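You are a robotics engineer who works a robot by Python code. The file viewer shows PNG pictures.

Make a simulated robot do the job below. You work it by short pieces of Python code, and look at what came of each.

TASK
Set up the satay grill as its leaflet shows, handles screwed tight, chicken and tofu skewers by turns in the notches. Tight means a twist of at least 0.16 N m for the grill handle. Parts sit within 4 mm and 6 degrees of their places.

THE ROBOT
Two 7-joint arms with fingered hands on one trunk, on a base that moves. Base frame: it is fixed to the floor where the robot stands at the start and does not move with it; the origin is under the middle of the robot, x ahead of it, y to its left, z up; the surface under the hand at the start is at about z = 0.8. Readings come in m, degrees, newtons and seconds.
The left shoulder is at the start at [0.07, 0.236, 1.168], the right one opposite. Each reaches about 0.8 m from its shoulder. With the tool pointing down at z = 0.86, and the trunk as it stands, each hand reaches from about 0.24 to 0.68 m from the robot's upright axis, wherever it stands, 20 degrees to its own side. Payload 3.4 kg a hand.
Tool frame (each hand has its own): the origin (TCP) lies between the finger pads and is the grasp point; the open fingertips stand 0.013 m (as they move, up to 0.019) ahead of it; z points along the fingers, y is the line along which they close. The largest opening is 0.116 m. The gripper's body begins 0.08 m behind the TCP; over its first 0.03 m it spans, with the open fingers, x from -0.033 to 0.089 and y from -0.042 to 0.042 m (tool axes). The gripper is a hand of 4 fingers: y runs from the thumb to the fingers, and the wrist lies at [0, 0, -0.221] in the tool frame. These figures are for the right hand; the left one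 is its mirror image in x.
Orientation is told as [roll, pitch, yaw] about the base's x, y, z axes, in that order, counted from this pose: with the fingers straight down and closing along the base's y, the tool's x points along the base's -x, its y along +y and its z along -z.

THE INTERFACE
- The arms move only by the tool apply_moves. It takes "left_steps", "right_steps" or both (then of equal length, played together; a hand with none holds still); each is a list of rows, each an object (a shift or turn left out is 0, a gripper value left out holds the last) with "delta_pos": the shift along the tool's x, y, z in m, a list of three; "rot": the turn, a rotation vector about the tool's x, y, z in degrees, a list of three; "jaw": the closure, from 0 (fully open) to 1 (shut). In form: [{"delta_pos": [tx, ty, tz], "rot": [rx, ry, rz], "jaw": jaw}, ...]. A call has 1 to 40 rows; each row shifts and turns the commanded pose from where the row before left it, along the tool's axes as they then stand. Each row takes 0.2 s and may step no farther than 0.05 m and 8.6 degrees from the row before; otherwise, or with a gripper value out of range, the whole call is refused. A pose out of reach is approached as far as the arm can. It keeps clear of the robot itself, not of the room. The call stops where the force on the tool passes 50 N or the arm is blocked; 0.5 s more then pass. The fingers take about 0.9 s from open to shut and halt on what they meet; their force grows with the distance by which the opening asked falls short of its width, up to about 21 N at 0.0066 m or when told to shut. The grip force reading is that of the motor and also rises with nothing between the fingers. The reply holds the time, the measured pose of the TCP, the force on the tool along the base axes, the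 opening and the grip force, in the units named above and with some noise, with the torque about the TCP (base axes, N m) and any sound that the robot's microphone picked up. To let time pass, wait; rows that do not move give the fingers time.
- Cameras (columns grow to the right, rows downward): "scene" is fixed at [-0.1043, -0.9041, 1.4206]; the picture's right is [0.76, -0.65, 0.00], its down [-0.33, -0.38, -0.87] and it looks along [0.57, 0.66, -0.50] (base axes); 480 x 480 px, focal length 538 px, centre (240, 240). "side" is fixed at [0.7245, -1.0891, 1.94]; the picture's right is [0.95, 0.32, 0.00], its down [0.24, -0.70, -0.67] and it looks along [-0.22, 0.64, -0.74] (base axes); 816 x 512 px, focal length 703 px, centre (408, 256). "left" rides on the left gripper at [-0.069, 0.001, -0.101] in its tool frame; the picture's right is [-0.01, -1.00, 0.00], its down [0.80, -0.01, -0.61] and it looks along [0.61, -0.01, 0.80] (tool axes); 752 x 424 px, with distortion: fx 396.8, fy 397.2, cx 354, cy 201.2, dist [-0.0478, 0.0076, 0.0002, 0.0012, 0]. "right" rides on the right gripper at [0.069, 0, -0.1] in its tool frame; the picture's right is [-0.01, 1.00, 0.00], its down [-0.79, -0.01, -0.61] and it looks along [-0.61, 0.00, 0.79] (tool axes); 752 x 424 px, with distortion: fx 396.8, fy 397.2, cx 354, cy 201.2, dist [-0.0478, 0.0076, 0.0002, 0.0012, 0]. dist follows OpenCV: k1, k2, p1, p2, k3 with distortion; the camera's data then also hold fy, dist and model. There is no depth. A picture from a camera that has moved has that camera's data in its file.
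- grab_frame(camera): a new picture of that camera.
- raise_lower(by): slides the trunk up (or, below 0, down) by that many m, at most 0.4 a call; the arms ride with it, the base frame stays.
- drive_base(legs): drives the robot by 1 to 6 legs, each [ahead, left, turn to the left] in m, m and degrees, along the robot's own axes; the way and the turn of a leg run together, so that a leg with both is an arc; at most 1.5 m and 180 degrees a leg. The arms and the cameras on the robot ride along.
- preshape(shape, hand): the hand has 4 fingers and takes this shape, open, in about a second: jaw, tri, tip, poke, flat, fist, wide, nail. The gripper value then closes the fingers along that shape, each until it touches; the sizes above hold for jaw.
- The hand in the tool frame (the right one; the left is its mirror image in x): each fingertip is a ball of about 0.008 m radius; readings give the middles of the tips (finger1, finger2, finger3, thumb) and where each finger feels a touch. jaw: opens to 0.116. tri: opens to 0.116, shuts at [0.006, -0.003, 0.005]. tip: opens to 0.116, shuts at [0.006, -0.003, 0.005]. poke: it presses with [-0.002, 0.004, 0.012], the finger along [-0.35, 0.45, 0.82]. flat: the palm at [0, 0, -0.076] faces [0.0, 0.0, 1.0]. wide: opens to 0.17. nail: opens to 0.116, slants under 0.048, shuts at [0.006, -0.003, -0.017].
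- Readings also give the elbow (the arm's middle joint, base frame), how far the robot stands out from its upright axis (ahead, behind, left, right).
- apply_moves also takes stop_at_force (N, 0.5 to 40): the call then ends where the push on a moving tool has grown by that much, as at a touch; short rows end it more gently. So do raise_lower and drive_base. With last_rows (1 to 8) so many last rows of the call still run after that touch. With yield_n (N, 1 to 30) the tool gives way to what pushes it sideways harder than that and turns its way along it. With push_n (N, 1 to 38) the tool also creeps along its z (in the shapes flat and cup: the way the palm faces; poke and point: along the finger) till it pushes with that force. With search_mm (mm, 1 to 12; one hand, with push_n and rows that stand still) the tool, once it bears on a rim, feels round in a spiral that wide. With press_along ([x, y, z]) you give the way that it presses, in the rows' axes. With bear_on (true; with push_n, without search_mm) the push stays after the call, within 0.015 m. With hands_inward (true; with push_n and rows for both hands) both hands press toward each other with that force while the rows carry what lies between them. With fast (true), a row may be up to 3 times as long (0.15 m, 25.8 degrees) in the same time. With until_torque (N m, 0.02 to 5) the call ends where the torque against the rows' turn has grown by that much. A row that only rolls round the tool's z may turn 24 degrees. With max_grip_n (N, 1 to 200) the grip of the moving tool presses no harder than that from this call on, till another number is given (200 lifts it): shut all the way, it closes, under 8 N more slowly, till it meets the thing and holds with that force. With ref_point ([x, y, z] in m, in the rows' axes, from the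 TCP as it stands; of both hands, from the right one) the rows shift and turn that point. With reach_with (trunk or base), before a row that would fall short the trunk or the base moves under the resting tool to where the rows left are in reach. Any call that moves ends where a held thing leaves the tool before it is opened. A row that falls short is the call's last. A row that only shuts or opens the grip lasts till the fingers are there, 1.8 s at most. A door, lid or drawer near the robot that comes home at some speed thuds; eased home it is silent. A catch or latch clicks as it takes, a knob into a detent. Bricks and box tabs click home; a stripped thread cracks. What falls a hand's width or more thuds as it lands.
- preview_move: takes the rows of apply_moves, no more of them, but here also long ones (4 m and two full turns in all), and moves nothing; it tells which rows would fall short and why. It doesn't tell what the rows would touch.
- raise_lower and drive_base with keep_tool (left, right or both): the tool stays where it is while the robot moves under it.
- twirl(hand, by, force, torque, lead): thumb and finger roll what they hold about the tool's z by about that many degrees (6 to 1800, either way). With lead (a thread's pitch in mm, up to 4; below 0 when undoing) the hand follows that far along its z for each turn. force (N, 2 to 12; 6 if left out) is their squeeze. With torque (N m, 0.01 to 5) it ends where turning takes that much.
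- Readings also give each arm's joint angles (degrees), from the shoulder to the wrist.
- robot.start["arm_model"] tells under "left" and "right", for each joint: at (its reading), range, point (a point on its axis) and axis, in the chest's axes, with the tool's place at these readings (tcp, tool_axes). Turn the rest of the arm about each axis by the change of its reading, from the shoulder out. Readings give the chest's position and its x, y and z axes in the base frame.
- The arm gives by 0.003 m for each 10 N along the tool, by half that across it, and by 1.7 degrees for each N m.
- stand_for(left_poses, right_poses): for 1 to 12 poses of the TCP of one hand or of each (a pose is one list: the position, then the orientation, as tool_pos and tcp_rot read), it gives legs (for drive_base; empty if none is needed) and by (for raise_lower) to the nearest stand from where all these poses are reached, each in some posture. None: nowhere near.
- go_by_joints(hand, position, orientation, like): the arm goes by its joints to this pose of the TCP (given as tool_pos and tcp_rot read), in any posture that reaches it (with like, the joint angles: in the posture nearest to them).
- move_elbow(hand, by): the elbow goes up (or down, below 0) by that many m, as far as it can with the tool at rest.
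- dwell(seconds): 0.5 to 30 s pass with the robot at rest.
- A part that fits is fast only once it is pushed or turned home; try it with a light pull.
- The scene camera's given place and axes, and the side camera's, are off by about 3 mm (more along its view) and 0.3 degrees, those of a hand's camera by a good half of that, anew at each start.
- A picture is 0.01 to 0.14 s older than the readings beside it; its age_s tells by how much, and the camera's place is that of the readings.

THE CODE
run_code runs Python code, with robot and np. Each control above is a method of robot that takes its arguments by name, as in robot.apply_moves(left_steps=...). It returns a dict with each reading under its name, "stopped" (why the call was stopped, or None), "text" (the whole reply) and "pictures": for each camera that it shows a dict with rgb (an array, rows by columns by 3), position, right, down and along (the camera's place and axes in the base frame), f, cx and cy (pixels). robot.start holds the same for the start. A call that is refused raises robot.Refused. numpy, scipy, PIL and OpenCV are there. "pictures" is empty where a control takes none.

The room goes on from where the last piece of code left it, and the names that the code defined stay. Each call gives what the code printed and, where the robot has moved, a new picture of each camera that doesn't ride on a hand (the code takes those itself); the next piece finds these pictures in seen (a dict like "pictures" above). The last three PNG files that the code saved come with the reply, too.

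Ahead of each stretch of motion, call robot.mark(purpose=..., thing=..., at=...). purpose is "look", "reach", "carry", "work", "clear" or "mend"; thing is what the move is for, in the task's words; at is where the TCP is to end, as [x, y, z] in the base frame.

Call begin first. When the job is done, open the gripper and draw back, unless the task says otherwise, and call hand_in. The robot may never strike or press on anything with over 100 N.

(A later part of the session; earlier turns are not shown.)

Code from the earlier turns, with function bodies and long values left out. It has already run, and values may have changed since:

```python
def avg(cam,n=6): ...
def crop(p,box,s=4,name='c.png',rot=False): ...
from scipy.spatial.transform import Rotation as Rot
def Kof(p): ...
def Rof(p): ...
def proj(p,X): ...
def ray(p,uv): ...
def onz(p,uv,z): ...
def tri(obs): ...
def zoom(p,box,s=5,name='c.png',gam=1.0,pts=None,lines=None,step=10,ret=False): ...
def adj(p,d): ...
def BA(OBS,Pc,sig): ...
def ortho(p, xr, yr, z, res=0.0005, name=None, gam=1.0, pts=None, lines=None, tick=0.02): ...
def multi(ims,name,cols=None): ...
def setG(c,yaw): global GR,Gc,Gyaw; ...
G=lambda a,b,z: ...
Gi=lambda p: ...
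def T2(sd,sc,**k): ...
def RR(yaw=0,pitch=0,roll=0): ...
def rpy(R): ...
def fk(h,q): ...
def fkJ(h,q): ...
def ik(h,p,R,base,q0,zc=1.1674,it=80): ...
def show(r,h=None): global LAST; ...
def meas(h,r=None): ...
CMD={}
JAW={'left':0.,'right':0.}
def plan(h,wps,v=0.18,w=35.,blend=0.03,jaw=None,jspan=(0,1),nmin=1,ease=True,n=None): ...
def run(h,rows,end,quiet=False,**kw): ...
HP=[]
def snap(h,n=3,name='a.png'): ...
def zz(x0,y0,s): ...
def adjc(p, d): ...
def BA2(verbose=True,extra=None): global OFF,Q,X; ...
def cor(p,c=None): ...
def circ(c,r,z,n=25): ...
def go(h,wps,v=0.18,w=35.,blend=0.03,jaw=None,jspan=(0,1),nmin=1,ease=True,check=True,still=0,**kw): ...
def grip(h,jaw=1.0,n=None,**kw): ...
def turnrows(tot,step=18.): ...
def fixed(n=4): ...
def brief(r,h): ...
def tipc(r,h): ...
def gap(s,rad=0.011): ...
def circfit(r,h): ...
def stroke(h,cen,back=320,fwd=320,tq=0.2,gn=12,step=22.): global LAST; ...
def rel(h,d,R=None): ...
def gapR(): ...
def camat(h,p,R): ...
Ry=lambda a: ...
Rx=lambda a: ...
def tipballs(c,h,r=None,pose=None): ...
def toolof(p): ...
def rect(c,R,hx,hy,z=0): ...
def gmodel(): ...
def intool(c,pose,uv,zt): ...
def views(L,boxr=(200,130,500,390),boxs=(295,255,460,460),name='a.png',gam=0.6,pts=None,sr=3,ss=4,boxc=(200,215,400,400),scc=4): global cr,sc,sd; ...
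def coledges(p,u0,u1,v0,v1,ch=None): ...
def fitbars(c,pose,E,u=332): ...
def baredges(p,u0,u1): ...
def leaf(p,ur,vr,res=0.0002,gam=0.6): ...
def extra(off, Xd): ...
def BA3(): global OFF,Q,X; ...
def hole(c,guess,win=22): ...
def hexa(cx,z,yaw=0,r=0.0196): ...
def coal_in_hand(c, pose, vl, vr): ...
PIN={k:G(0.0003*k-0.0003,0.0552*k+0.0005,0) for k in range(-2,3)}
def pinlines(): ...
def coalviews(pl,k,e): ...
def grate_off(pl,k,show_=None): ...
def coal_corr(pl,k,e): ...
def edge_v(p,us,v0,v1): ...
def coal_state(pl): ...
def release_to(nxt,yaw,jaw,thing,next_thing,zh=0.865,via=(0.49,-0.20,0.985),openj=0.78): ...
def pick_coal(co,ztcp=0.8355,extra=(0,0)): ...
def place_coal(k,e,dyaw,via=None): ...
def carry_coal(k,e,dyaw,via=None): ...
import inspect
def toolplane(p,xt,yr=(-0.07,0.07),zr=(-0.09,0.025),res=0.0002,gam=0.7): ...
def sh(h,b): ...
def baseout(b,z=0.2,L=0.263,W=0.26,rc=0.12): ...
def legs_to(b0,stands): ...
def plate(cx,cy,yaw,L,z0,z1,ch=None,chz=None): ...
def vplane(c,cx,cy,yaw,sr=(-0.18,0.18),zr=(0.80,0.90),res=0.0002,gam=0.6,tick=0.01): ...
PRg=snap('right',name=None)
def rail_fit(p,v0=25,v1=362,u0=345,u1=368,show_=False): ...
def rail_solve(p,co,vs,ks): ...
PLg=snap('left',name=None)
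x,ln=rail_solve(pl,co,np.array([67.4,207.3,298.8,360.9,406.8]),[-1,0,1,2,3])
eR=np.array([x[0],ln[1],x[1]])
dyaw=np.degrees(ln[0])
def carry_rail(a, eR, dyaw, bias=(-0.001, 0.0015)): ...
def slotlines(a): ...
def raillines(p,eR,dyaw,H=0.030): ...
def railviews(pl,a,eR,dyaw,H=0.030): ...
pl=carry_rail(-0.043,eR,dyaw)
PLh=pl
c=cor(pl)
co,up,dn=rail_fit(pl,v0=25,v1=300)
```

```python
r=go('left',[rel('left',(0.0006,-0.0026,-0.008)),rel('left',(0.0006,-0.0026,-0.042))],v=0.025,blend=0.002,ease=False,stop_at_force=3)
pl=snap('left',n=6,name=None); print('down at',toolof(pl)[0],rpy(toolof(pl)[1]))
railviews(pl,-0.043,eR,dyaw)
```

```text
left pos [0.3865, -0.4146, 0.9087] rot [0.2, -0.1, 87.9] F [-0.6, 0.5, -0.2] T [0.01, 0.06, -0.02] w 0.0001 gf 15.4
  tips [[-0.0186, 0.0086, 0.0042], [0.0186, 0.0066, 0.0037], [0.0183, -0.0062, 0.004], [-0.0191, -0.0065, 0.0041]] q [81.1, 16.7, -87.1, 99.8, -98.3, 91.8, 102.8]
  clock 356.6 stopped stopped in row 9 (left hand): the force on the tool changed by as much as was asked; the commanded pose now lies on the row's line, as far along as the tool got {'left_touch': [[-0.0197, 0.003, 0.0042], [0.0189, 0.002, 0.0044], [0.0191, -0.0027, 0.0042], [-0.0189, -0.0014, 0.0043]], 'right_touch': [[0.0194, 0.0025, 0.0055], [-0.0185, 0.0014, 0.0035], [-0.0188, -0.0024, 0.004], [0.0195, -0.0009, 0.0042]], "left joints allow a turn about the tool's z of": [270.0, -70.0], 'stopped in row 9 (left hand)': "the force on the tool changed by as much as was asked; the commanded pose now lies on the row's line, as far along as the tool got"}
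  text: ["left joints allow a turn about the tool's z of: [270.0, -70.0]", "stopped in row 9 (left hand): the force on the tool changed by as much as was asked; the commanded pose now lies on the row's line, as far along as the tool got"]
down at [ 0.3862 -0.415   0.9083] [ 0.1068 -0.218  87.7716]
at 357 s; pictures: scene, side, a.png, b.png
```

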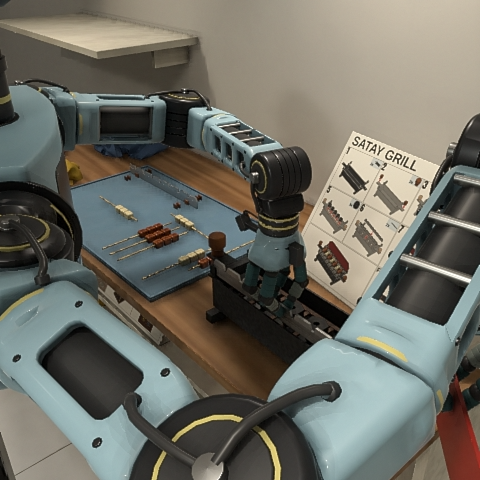

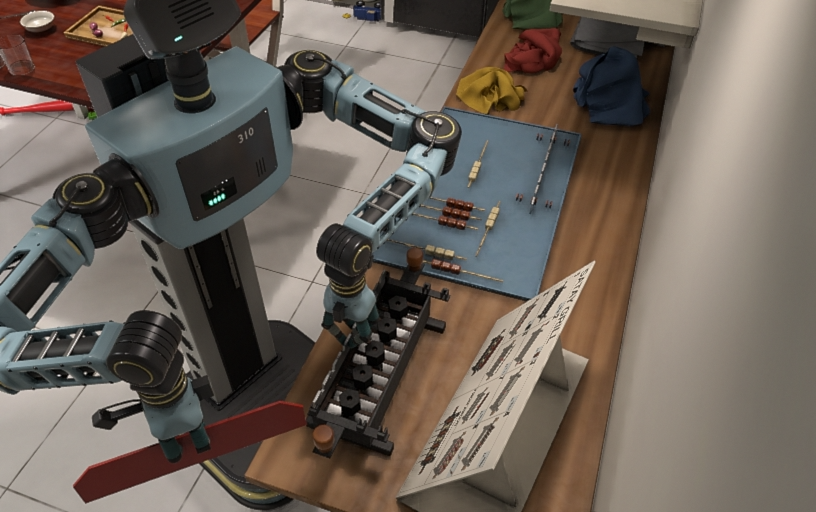

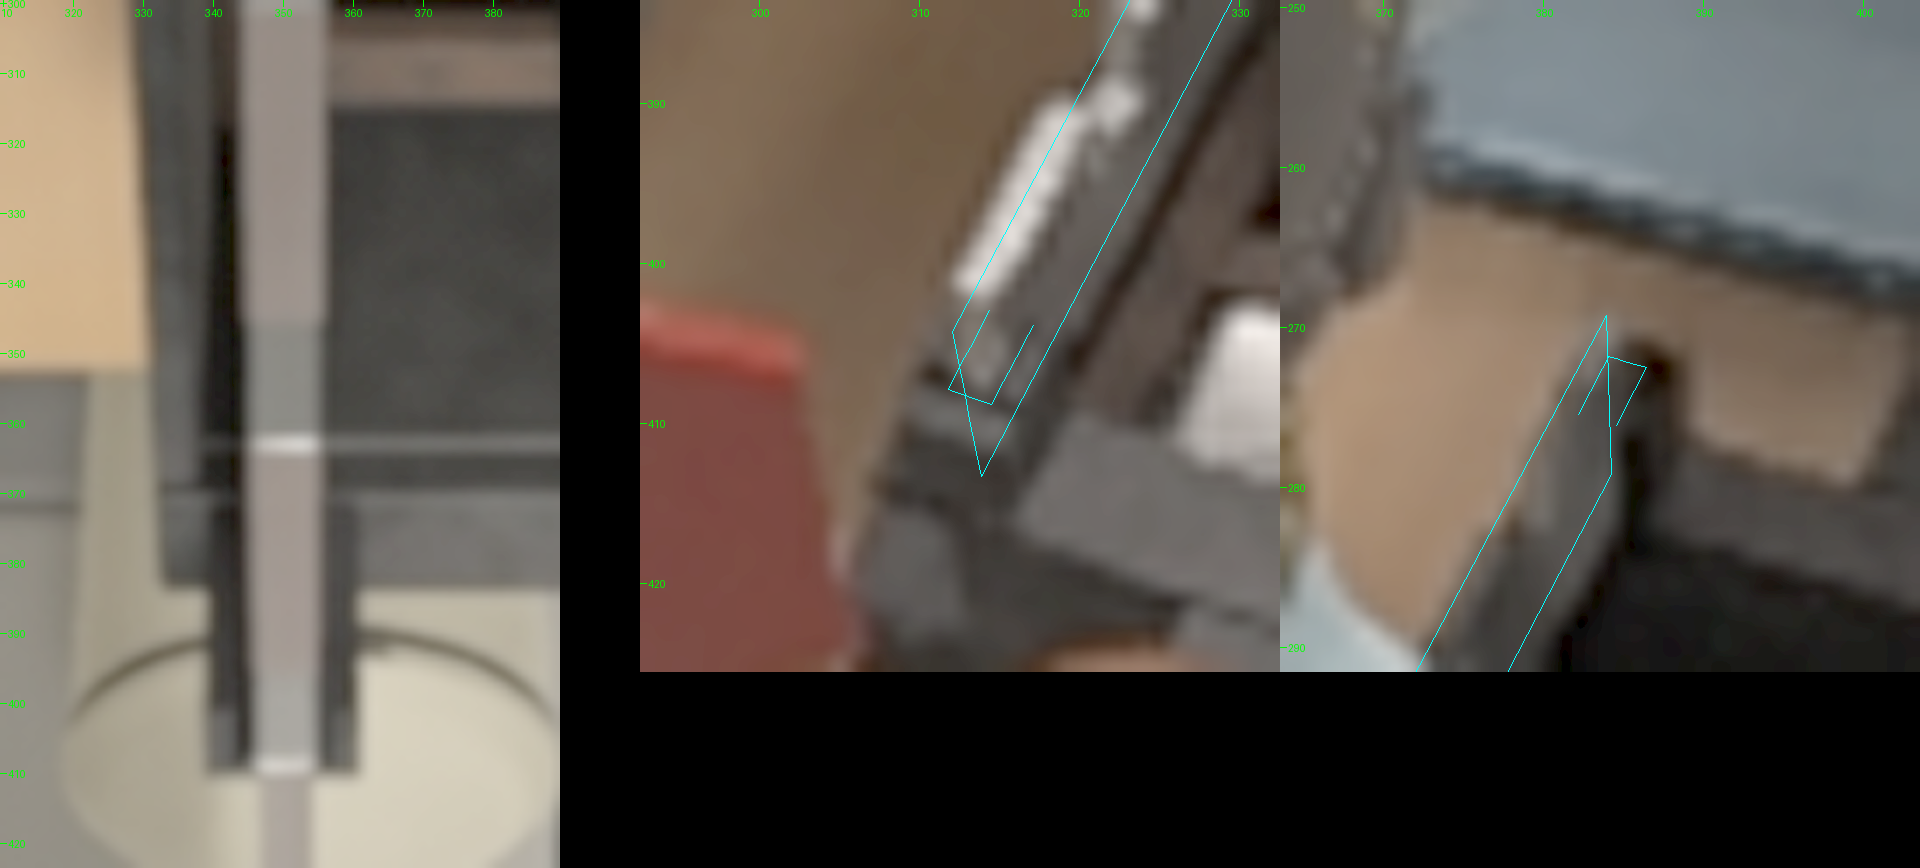

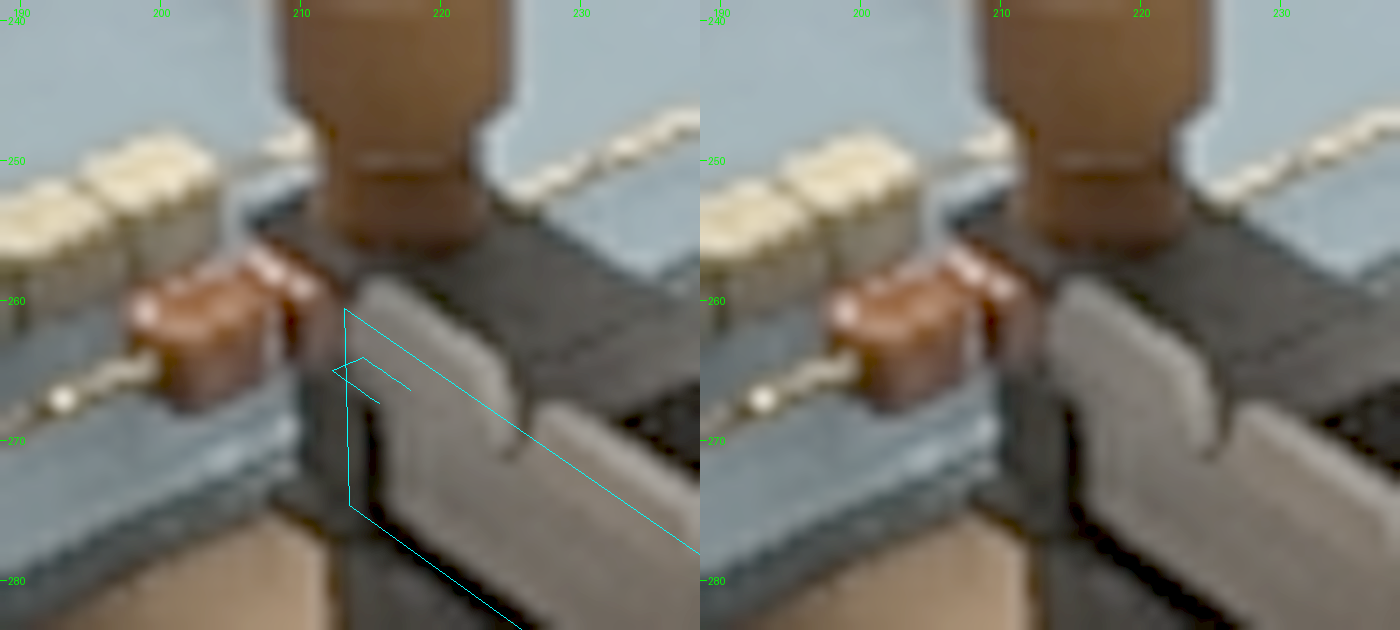

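```python
def release_go(thing,next_thing,wps,jaw,openj,at,zc=0.985,v=0.22,w=42,jspan=(0.3,0.8),still=2,h='left'):
    pt,Rt=toolof(snap(h,n=1,name=None)); CMD[h]=(pt,CMD[h][1])
    robot.mark(purpose='clear',thing=thing,at=[pt[0],pt[1],zc])
    r=robot.apply_moves(**{h+'_steps':[{'jaw':openj}]}); JAW[h]=openj
    robot.mark(purpose='reach',thing=next_thing,at=[float(a) for a in at])
    return go(h,[((pt[0],pt[1],zc),None)]+wps,v=v,w=w,blend=0.035,jaw=jaw,jspan=jspan,still=still)
Rs=RR(90.4)
r=release_go('notched rail','notched rail',[((0.46,-0.18,0.985),None),((0.6144,0.2568,0.93),Rs),((0.6144,0.2568,0.864),Rs)],0.86,0.86,(0.6144,0.2568,0.831))
pl=snap('left',n=6,name=None); cl=cor(pl); print(toolof(pl)[0],rpy(toolof(pl)[1]))
co,up,dn=rail_fit(pl); print(co,up,dn)
sc,sd=fixed(5)
multi([zoom(cl,(250,0,470,424),2,gam=0.6,step=20,ret=True),zoom(sd,(295,255,460,460),4,gam=0.6,ret=True)],'a.png')
```

```text
left pos [0.6155, 0.2591, 0.8636] rot [-0.2, 0.4, 90.5] F [0.2, 0.1, 0.0] T [0.03, 0.0, 0.04] w 0.0176 gf 0.0
  tips [[-0.0191, 0.0173, 0.0047], [0.0196, 0.0158, 0.0045], [0.0183, -0.0162, 0.0038], [-0.0195, -0.0159, 0.0046]] q [67.0, 81.5, -80.5, 47.1, -82.9, 77.8, -12.9]
  clock 363.3 stopped None {'left_mean force': [0.05, 0.11, -0.19], 'right_mean force': [0.09, 0.14, -2.66], 'right_touch': [[0.0186, 0.0031, 0.0056], [-0.0183, 0.0015, 0.0041], [-0.0189, -0.0026, 0.0046], [0.0189, -0.0014, 0.0047]], "left joints allow a turn about the tool's z of": [160.0, -180.0]}
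  err mm [ 1.1  2.3 -0.4] deg [-0.3984 -0.2031  0.1007]
[0.6162 0.2577 0.864 ] [-0.214   0.4384 90.4423]
[  0.0093 340.8149] [ 35.  123.2 155.  240.1 301.9 349.6 422. ] [  0.8  14.   38.9 133.4 218.8 285.5 304.7 336.9 352.1 423.3]
at 363 s; pictures: scene, side, a.png
```

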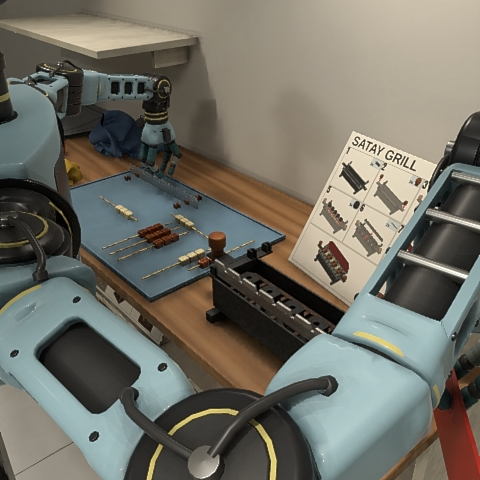

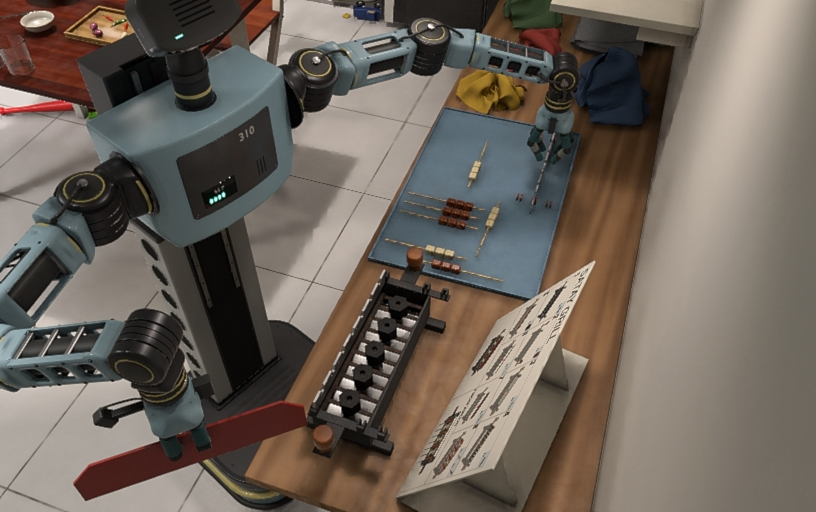

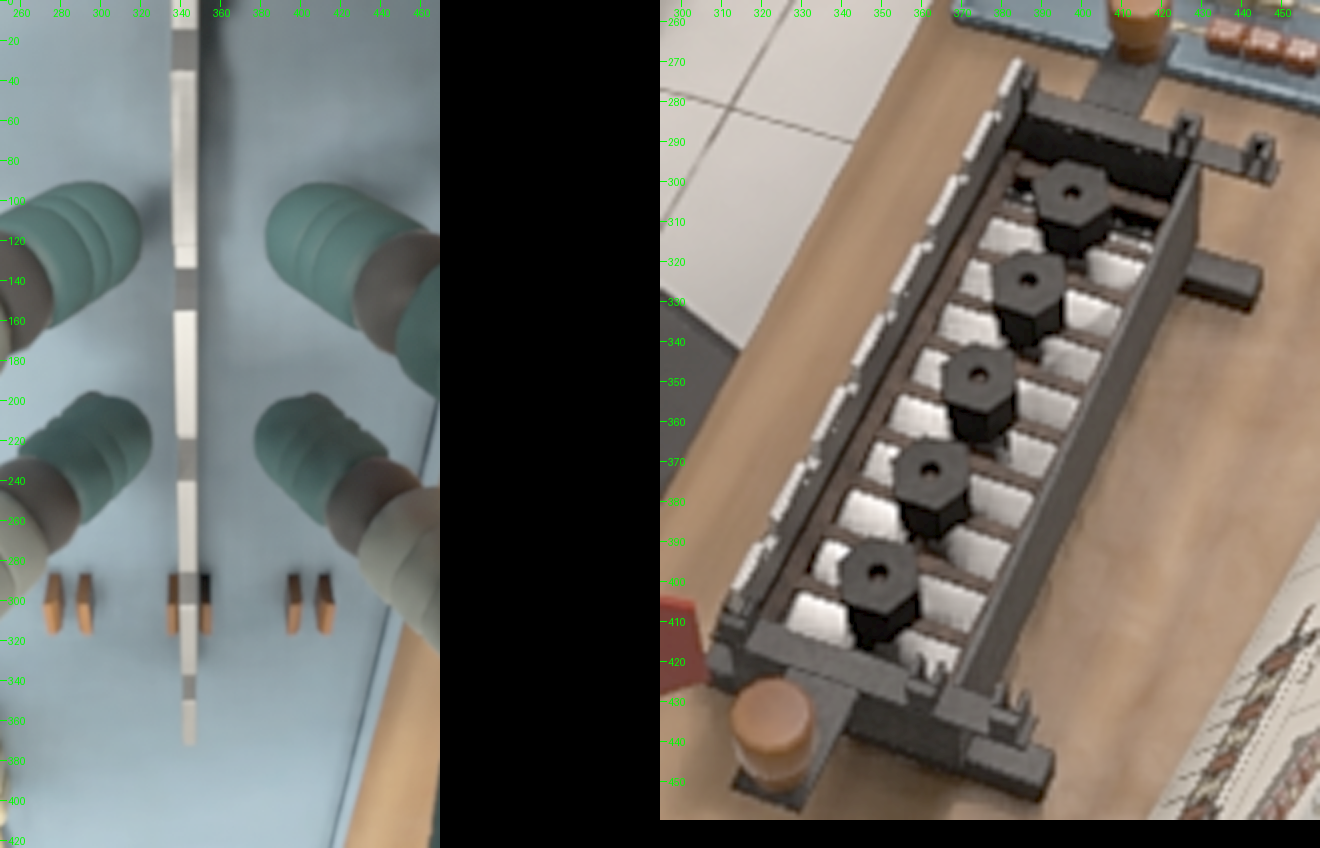

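```python
x,ln=rail_solve(pl,co,np.array([35,155,240.1,301.9,349.6]),[-1,0,1,2,3])
def screenlines(p,e=(0,0.0006,-0.0185),pitch=0,k=0):
    pt,Rt=toolof(p); P=np.array([(-.159,0.08),(-.159,0.03),(-.129,0),(.129,0),(.159,0.03),(.159,0.08),(-.159,0.08)])
    a=np.radians(pitch); P=P@np.array([[np.cos(a),np.sin(a)],[-np.sin(a),np.cos(a)]])
    return [[pt+Rt@np.array([e[0]+s,e[1]+np.radians(k)*s,e[2]+z]) for s,z in P]]
pr=snap('right',n=6,name=None)
def edgew(p,rows=(10,60,160,280,400)):
    im=p['rgb'].astype(float); red=(im[...,0]-im[...,1])/(im.sum(2)+10); out=[]
    for v in rows:
        row=red[v-3:v+4,335:378].mean(0); th=(row.max()+np.percentile(row,15))/2; f=np.interp(np.arange(0,42,0.05),np.arange(43),row); on=np.arange(0,42,0.05)[f>th]
        out.append((round(335+(on.min()+on.max())/2,1),round(on.max()-on.min(),1)))
    return out
print(edgew(PRg)); 
for p in [q for q in HP if q['hand']=='right'][-6:]: print(toolof(p)[0].round(3),edgew(p))
zoom(sd,(60,380,320,512),6,name='a.png',gam=0.7,lines=screenlines(pr))
```

```text
centre x 0.3 top z 28.2 res [ 0.22 -0.19 -0.47  0.27  0.29] | with slope [-0.05 27.28  0.4 ] | y0 3.46 yaw -0.14
[(351.8, 20.9), (352.4, 19.8), (354.0, 16.8), (355.8, 17.0), (357.9, 8.2)]
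[0.646 0.257 0.873] [(351.8, 20.9), (352.4, 19.8), (354.0, 16.8), (355.8, 17.0), (357.9, 8.2)]
[0.648 0.256 0.917] [(354.9, 20.2), (355.0, 18.6), (355.5, 16.0), (356.1, 15.0), (356.6, 9.0)]
[ 0.287 -0.749  1.048] [(357.4, 19.8), (356.8, 18.4), (356.4, 16.2), (356.9, 37.1), (354.2, 8.7)]
[ 0.288 -0.747  1.049] [(358.3, 19.9), (357.5, 18.2), (356.4, 16.2), (354.5, 12.4), (352.6, 9.2)]
[ 0.288 -0.747  1.049] [(358.3, 19.9), (357.5, 18.2), (356.4, 16.2), (349.3, 22.8), (352.5, 9.3)]
[ 0.288 -0.748  1.05 ] [(360.2, 20.1), (358.6, 18.3), (356.4, 16.2), (348.3, 23.4), (350.2, 8.6)]
at 363 s; pictures: a.png
```

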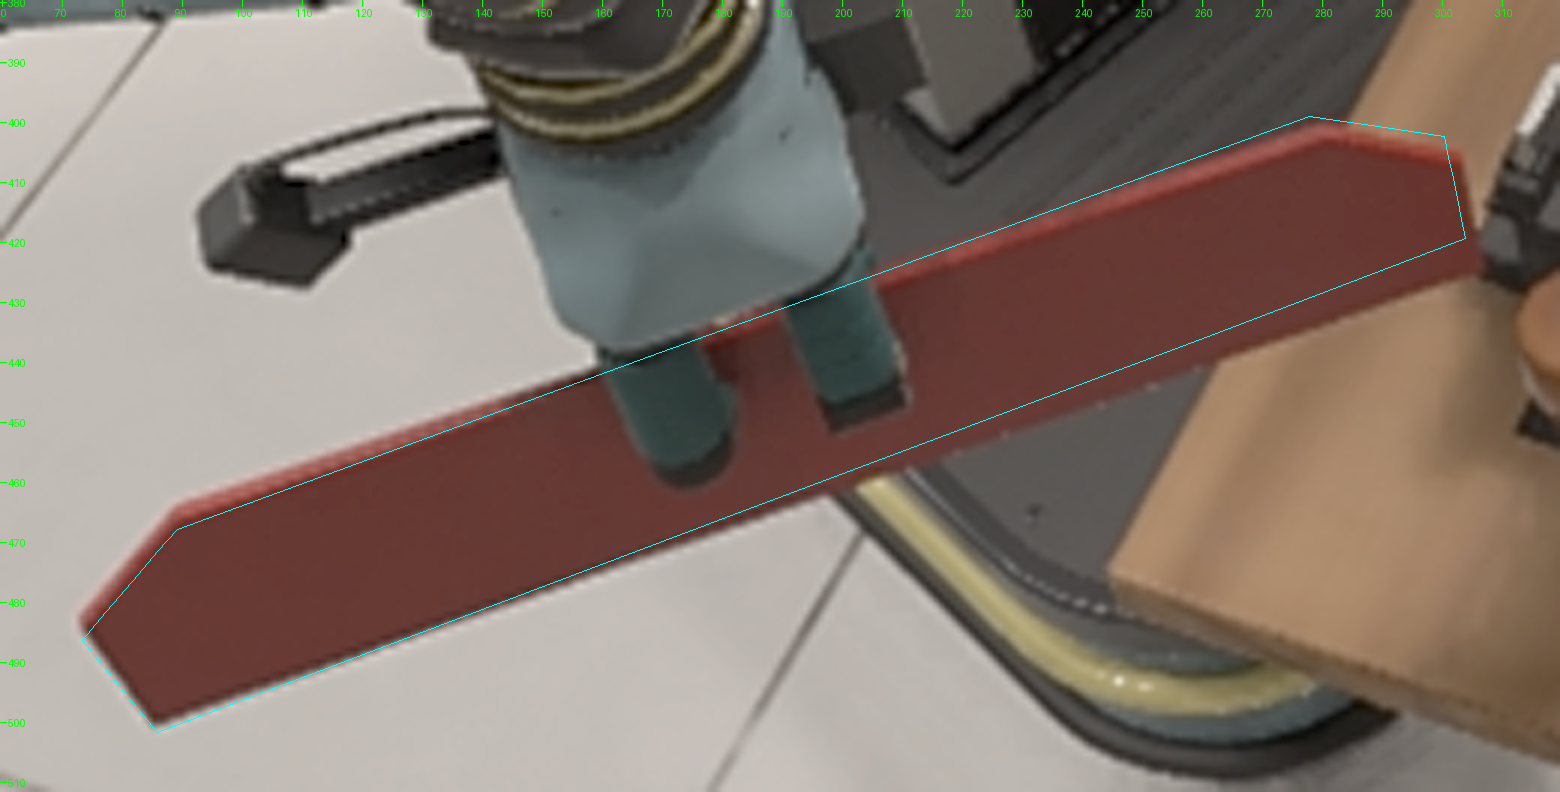

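```python
r=go('left',[rel('left',(-0.0033,0,-0.012)),rel('left',(-0.0033,0,-0.0335))],v=0.06,blend=0.004)
r=run('left',[{'jaw':1.0}]*3,CMD['left'],max_grip_n=16)
robot.mark(purpose='carry',thing='notched rail',at=G(0.043,0,0.908).tolist())
r=go('left',[rel('left',(0,0,0.04))],v=0.07,still=1)
pl=snap('left',n=6,name=None); cl=cor(pl); print(toolof(pl)[0],rpy(toolof(pl)[1]))
zoom(pl,(200,0,520,424),2,name='a.png',gam=0.6,step=20)
co,up,dn=rail_fit(pl,v1=420); print(co,up,dn)
```

```text
left pos [0.6115, 0.2575, 0.8314] rot [-0.2, 0.4, 90.5] F [-1.2, -0.2, -0.7] T [0.04, 0.01, 0.02] w 0.0176 gf 0.0
  tips [[-0.0191, 0.0173, 0.0047], [0.0196, 0.0158, 0.0045], [0.0183, -0.0162, 0.0038], [-0.0195, -0.0159, 0.0046]] q [62.2, 80.1, -81.8, 45.7, -79.2, 72.8, -13.7]
  clock 364.6 stopped None {'right_touch': [[0.0189, 0.0032, 0.0054], [-0.018, 0.0016, 0.0035], [-0.0195, -0.0024, 0.0048], [0.0183, -0.0012, 0.003]], "left joints allow a turn about the tool's z of": [150.0, -180.0]}
  err mm [0.4 0.7 0.9] deg [-0.3984 -0.2031  0.1007]
left pos [0.6133, 0.2577, 0.8295] rot [-0.2, 0.4, 90.4] F [0.6, 0.4, 0.3] T [0.04, -0.02, -0.08] w 0.0024 gf 16.4
  tips [[-0.0183, 0.0075, 0.0041], [0.0188, 0.0078, 0.0035], [0.0191, -0.0075, 0.0039], [-0.0193, -0.0067, 0.0044]] q [62.1, 80.0, -81.9, 45.7, -79.2, 72.7, -13.8]
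  clock 366.3 stopped None {'left_mean force': [0.32, -0.29, 0.18], 'left_touch': [[-0.0193, 0.0032, 0.0031], [0.0192, 0.0032, 0.0039], [0.0194, -0.0011, 0.0039], [-0.0187, -0.0014, 0.0042]], 'right_mean force': [0.05, 0.13, -2.51], 'right_touch': [[0.0185, 0.0027, 0.0053], [-0.0183, 0.0019, 0.0043], [-0.019, -0.0018, 0.0055], [0.019, -0.0012, 0.004]], "left joints allow a turn about the tool's z of": [150.0, -180.0]}
  err mm [ 2.2  0.9 -1. ] deg [-0.3986 -0.2028  0.0007]
left pos [0.6126, 0.2574, 0.871] rot [-0.1, 0.4, 90.5] F [0.3, 0.3, -1.2] T [0.01, -0.02, 0.01] w 0.0024 gf 15.4
  tips [[-0.0183, 0.0075, 0.0041], [0.0188, 0.0078, 0.0035], [0.0191, -0.0075, 0.0039], [-0.0191, -0.0068, 0.0033]] q [66.5, 83.4, -79.3, 50.1, -83.4, 78.4, -11.6]
  clock 367.8 stopped None {'left_touch': [[-0.0178, 0.003, 0.0026], [0.0184, 0.0027, 0.0033], [0.0197, -0.0007, 0.0041], [-0.0184, -0.0012, 0.0041]], 'right_touch': [[0.0197, 0.0032, 0.005], [-0.0189, 0.0021, 0.0047], [-0.0194, -0.0016, 0.0046], [0.0195, -0.0011, 0.0036]], "left joints allow a turn about the tool's z of": [160.0, -180.0]}
  err mm [1.5 0.6 0.5] deg [-0.3992 -0.1031  0.1003]
[0.6134 0.255  0.8706] [-0.2268  0.4791 90.4245]
[  0.0128 344.4338] [ 16.9  68.2 174.9 211.1 303.  365.5 411.  422.1] [  0.8   7.2  39.9  71.1  73.3 182.1 213.9 279.2 305.7 349.6 368.1 399.4 413.5 423.3]
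at 368 s; pictures: scene, side, a.png
```

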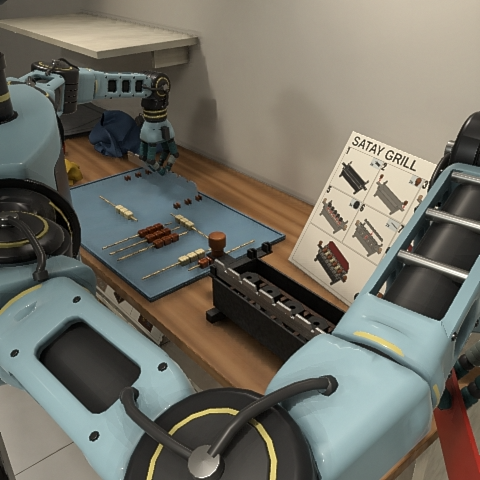

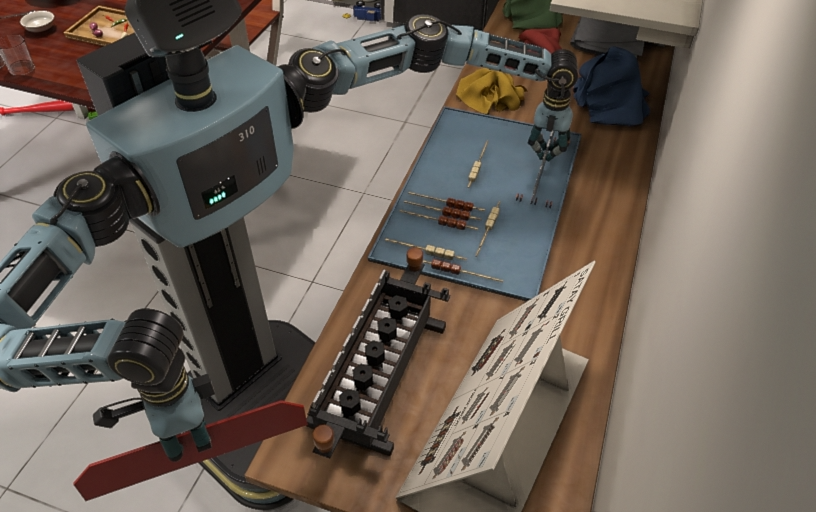

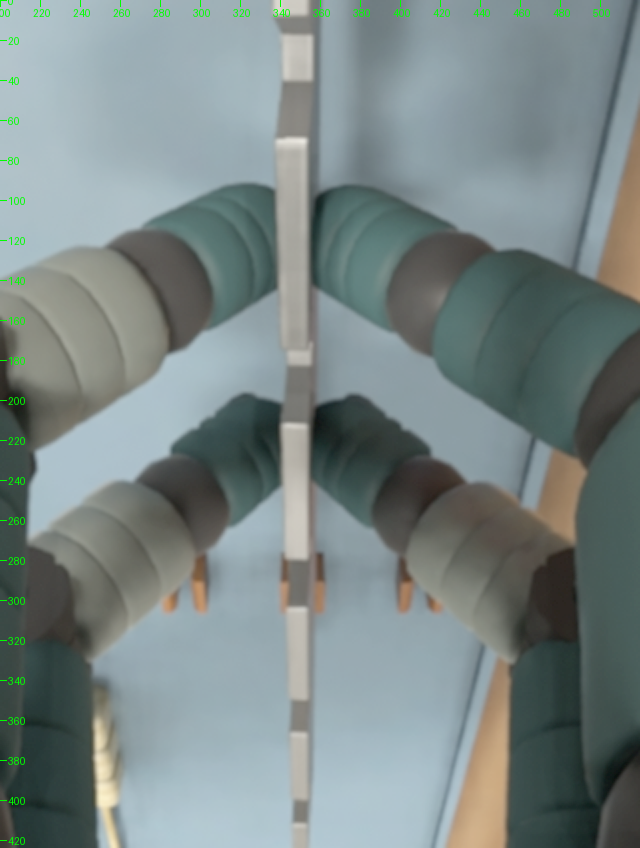

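```python
x,ln=rail_solve(pl,co,np.array([68.2,211.1,303,365.5,411]),[-1,0,1,2,3])
eR2=np.array([x[0],ln[1],x[1]]); dyaw2=np.degrees(ln[0])
pl=carry_rail(0.043,eR2,dyaw2,bias=(-0.0006,-0.0008))
railviews(pl,0.043,eR2,dyaw2)
c=cor(pl)
zoom(c,(140,0,520,424),3,name='c.png',gam=0.5,step=20,lines=[hexa(PIN[k],0.879,Gyaw) for k in range(-2,3)]+slotlines(0.043)+[[G(-0.054,-0.151,0.885),G(0.054,-0.151,0.885)]])
```

```text
centre x -1.3 top z -6.7 res [ 0.11 -0.11 -0.32  0.15  0.29] | with slope [-1.49 -7.05  0.2 ] | y0 1.32 yaw -0.66
rail yaw -1.7686329256138975 tgt [ 0.4734 -0.4191  0.944 ]
left pos [0.4744, -0.4201, 0.9456] rot [-0.1, -0.1, 87.6] F [-0.1, -0.5, -0.9] T [-0.01, 0.02, -0.01] w 0.0017 gf 16.4
  tips [[-0.0183, 0.0075, 0.0041], [0.019, 0.007, 0.0035], [0.0191, -0.0075, 0.0039], [-0.0191, -0.0068, 0.0033]] q [83.6, 16.1, -82.0, 83.8, -97.2, 95.3, 86.7]
  clock 373.1 stopped None {'left_mean force': [0.19, -0.02, -1.39], 'left_touch': [[-0.0179, 0.0026, 0.0038], [0.0183, 0.0025, 0.0036], [0.0194, -0.0018, 0.0039], [-0.0183, -0.0007, 0.0048]], 'right_mean force': [0.29, 0.04, -2.51], 'right_touch': [[0.0193, 0.0033, 0.0047], [-0.0175, 0.0021, 0.0039], [-0.0185, -0.0013, 0.0046], [0.0192, -0.0015, 0.0036]], "left joints allow a turn about the tool's z of": [250.0, -90.0]}
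  err mm [ 1.0158 -1.0444  1.6   ] deg [ 0.0957 -0.1041  0.0269]
off target [-0.2377 -1.1425  1.6509] [-0.278   0.1217 87.5635]
at 373 s; pictures: scene, side, a.png, b.png, c.png
```

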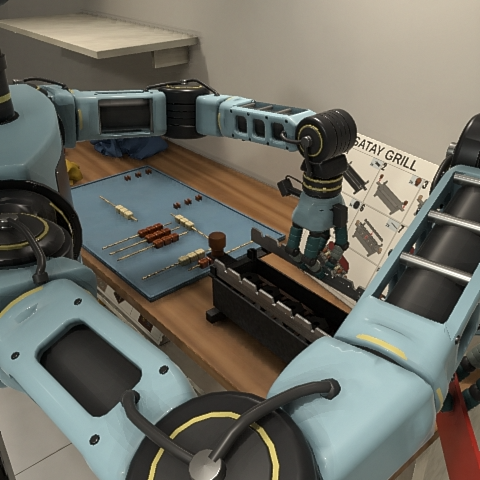

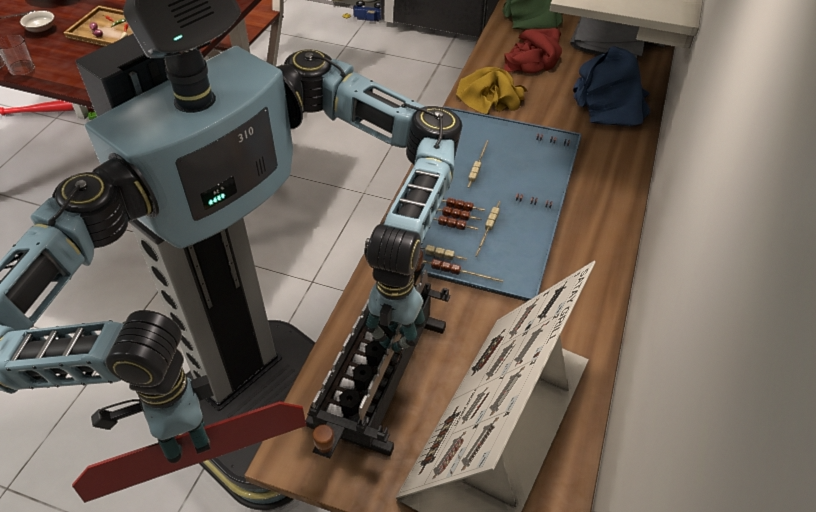

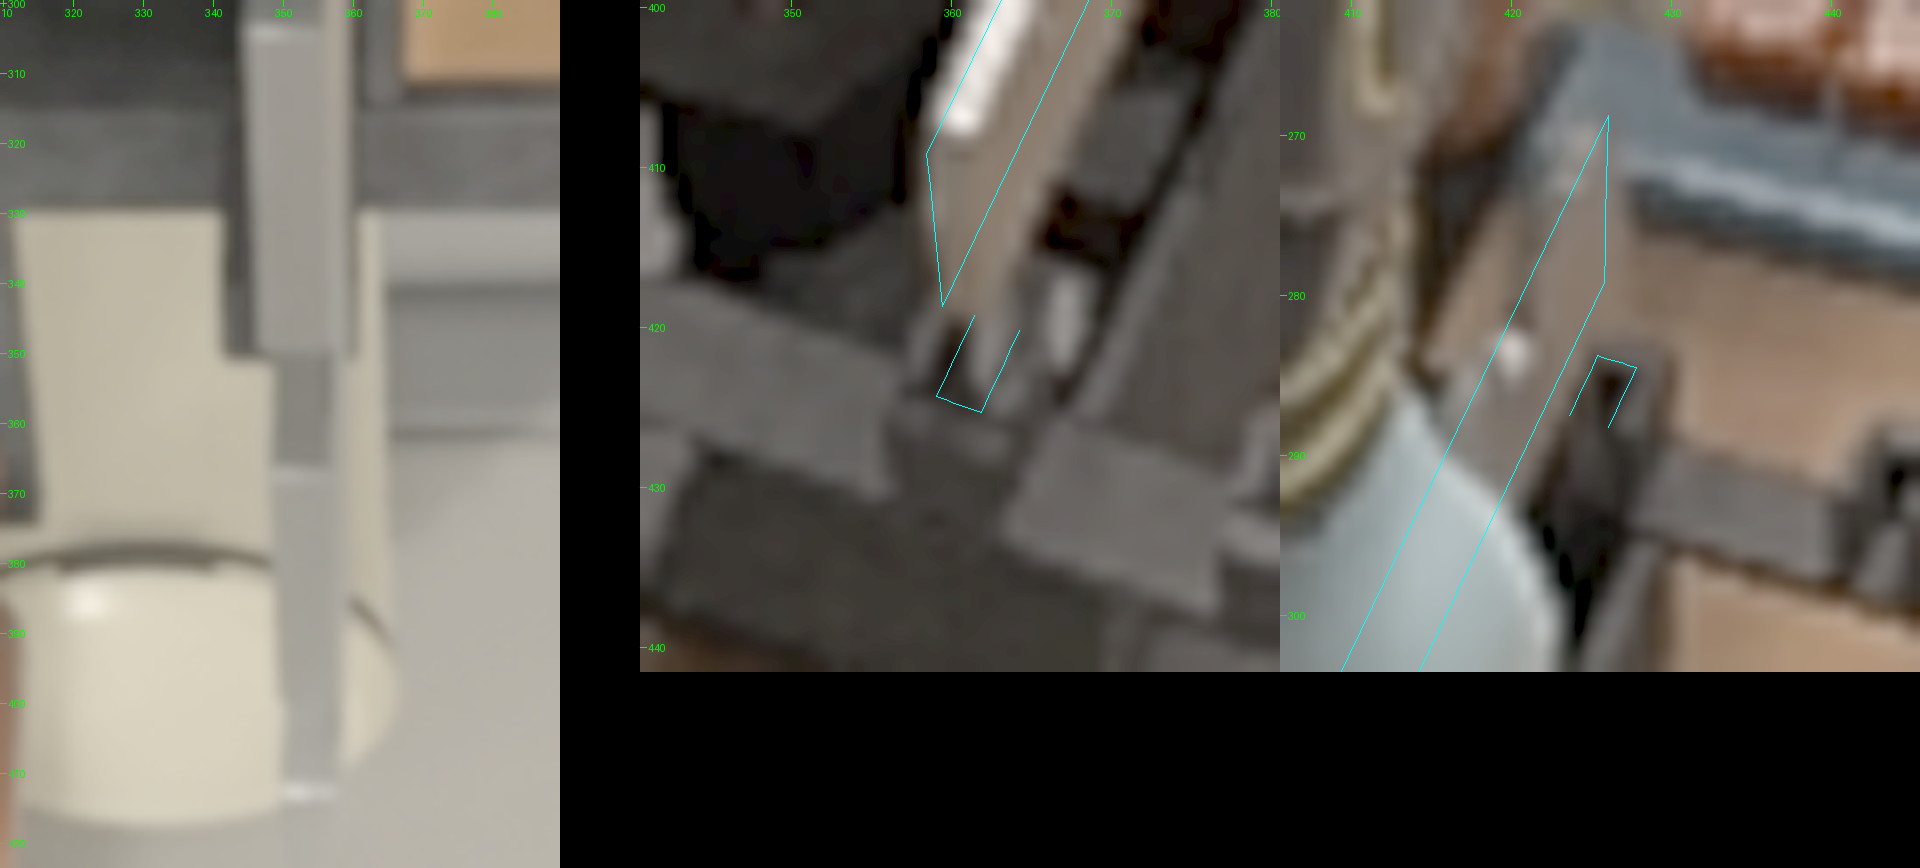

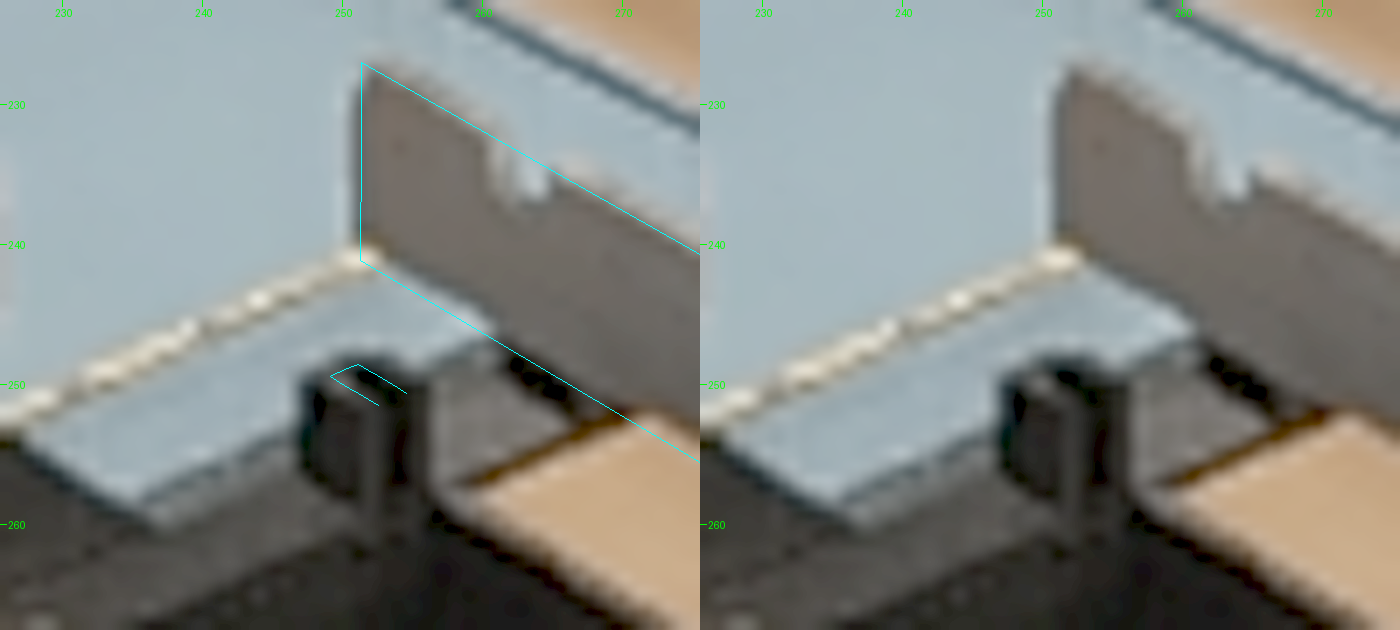

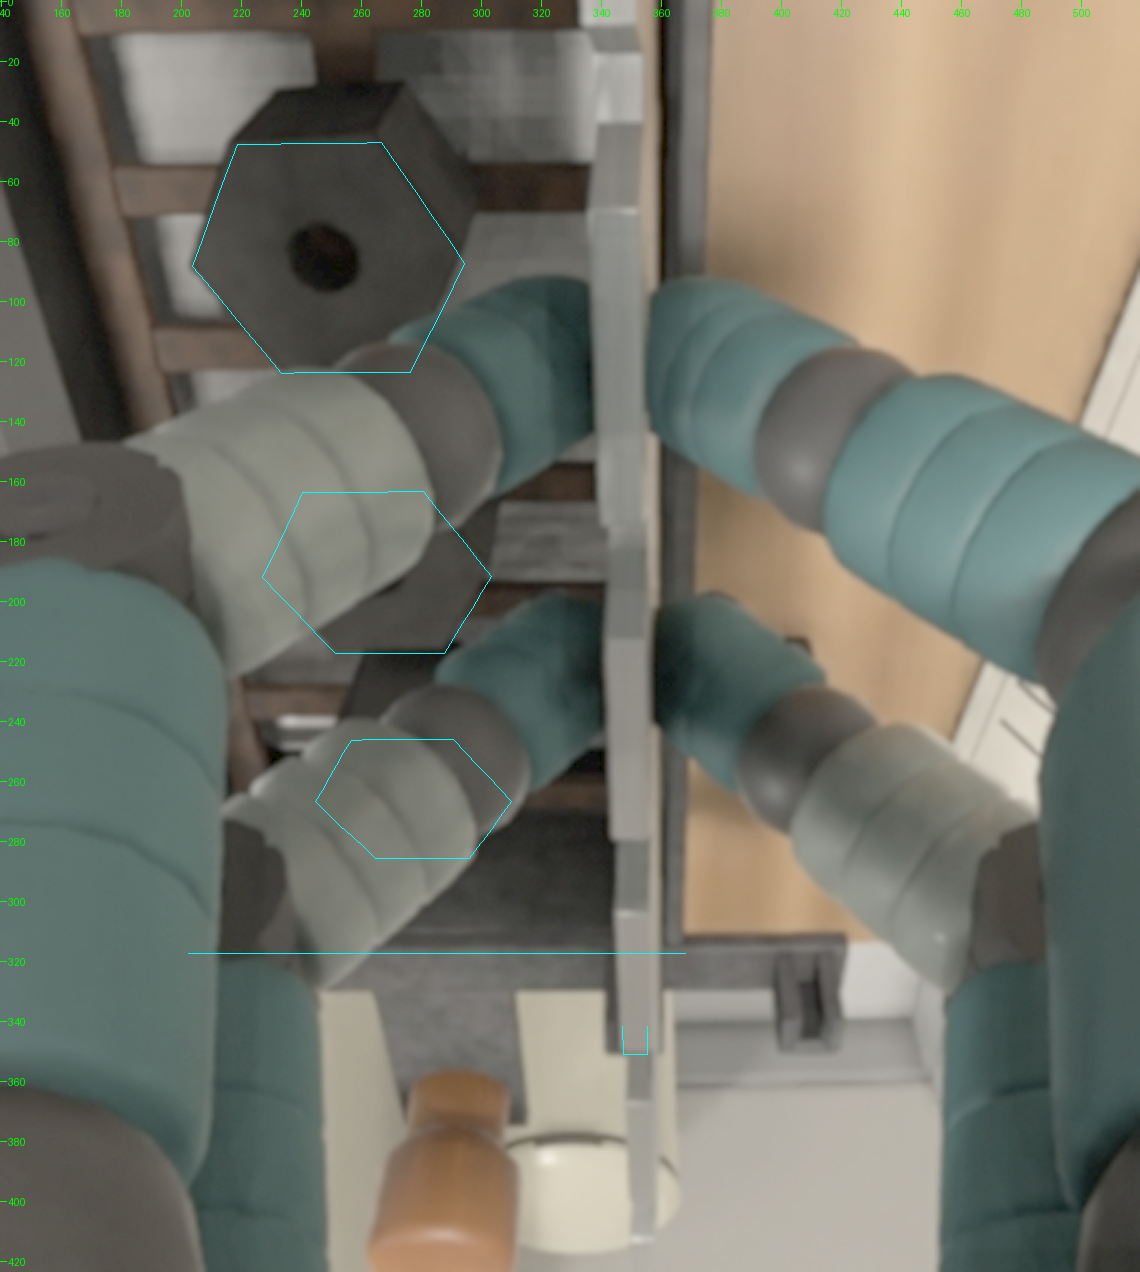

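```python
pose=toolof(pl); c=cor(pl)
top=intool(c,pose,[[344.2,75],[345.2,140],[348.3,240],[350.6,310],[352.3,370],[353.6,412]],-0.0067); print(top*1000)
bot=intool(c,pose,[[357.5,20],[357.3,70],[357.3,170],[358.3,260],[359.8,305],[359.2,360]],0.0233); print(bot*1000)
lt=np.polyfit(top[:,0],top[:,1],1); lb=np.polyfit(bot[:,0],bot[:,1]+0.0018,1); print(np.degrees(lt[0]),lt[1],np.degrees(lb[0]),lb[1])
for s in(-0.155,0,0.155):
    P=pose[0]+pose[1]@np.array([s+eR2[0],np.polyval([(lt[0]+lb[0])/2,lb[1]],s),0.0233]); print(s,np.array(Gi(P))*1000)
print('slot',np.array(Gi(onz(c,[[350.8,350.5]],0.900)))*1000,'far slot',np.array(Gi(onz(c,[[409.2,350]],0.900)))*1000)
c1=cor(PLh); print('near slot before',np.array(Gi(onz(c1,[[351.35,355.2]],0.900)))*1000)
# same for the first rail where it went in
p1=[p for p in HP if p['hand']=='left' and abs(toolof(p)[0][2]-0.9083)<0.001 and abs(toolof(p)[0][0]-0.386)<0.003][0]
print('rail1 in',np.array(Gi(toolof(p1)[0]+toolof(p1)[1]@np.array([eR[0],0,0.0258])))*1000,'slot',np.array(Gi(onz(cor(p1),[[350,410]],0.900)))*1000)
```

```text
[[-35.2279   2.0249  -6.7   ]
 [-18.1974   1.7921  -6.7   ]
 [ 16.7009   0.8577  -6.7   ]
 [ 51.343   -0.0952  -6.7   ]
 [ 92.6002  -1.0959  -6.7   ]
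 [131.7873  -2.0899  -6.7   ]]
[[-40.7017  -1.242   23.3   ]
 [-26.1922  -1.4481  23.3   ]
 [ 10.2114  -2.0969  23.3   ]
 [ 56.1593  -3.332   23.3   ]
 [ 86.714   -4.6269  23.3   ]
 [134.9351  -5.3115  23.3   ]]
-1.4438953504020033 0.001236139796428137 -1.4151970683748216 -0.00029928041851748734
-0.155 [ 41.8937 152.9973 922.0019]
0 [ 43.9538  -2.0369 922.3499]
0.155 [  46.0138 -157.071   922.698 ]
slot [  42.6238 -165.1964  900.    ] far slot [  80.1429 -165.116   900.    ]
near slot before [ -44.437  -166.4273  900.    ]
rail1 in [-43.5374   0.0451 882.5401] slot [ -44.39   -161.6857  900.    ]
at 373 s; pictures: none, as the robot has not moved
```

```python
Rn=Rot.from_euler('z',-0.75,degrees=True).as_matrix()@CMD['left'][1]
r=go('left',[rel('left',(-0.0013,0.0025,-0.008),Rn),rel('left',(-0.0013,0.0025,-0.045))],v=0.025,blend=0.002,ease=False,stop_at_force=3)
pl=snap('left',n=6,name=None); print('down at',toolof(pl)[0],rpy(toolof(pl)[1]))
railviews(pl,0.043,eR2,-1.43)
```

```text
left pos [0.4739, -0.4173, 0.9082] rot [-0.2, 0.0, 87.0] F [1.5, -0.9, -0.7] T [-0.01, -0.02, -0.02] w 0.002 gf 15.5
  tips [[-0.0183, 0.0075, 0.0041], [0.019, 0.007, 0.0035], [0.0191, -0.0075, 0.0039], [-0.0191, -0.0068, 0.0033]] q [80.2, 16.6, -84.4, 84.1, -99.9, 91.7, 86.0]
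  clock 375.8 stopped stopped in row 10 (left hand): the force on the tool changed by as much as was asked; the commanded pose now lies on the row's line, as far along as the tool got {'left_touch': [[-0.0183, 0.003, 0.004], [0.0184, 0.0016, 0.0028], [0.0187, -0.0017, 0.0033], [-0.0175, -0.0007, 0.0042]], 'right_touch': [[0.0191, 0.0035, 0.0052], [-0.0179, 0.0016, 0.004], [-0.019, -0.0016, 0.0049], [0.0179, -0.0015, 0.0038]], "left joints allow a turn about the tool's z of": [250.0, -100.0], 'stopped in row 10 (left hand)': "the force on the tool changed by as much as was asked; the commanded pose now lies on the row's line, as far along as the tool got"}
  text: ["left joints allow a turn about the tool's z of: [250.0, -100.0]", "stopped in row 10 (left hand): the force on the tool changed by as much as was asked; the commanded pose now lies on the row's line, as far along as the tool got"]
down at [ 0.4712 -0.4176  0.9066] [-0.1194  0.0696 86.8763]
at 376 s; pictures: scene, side, a.png, b.png
```

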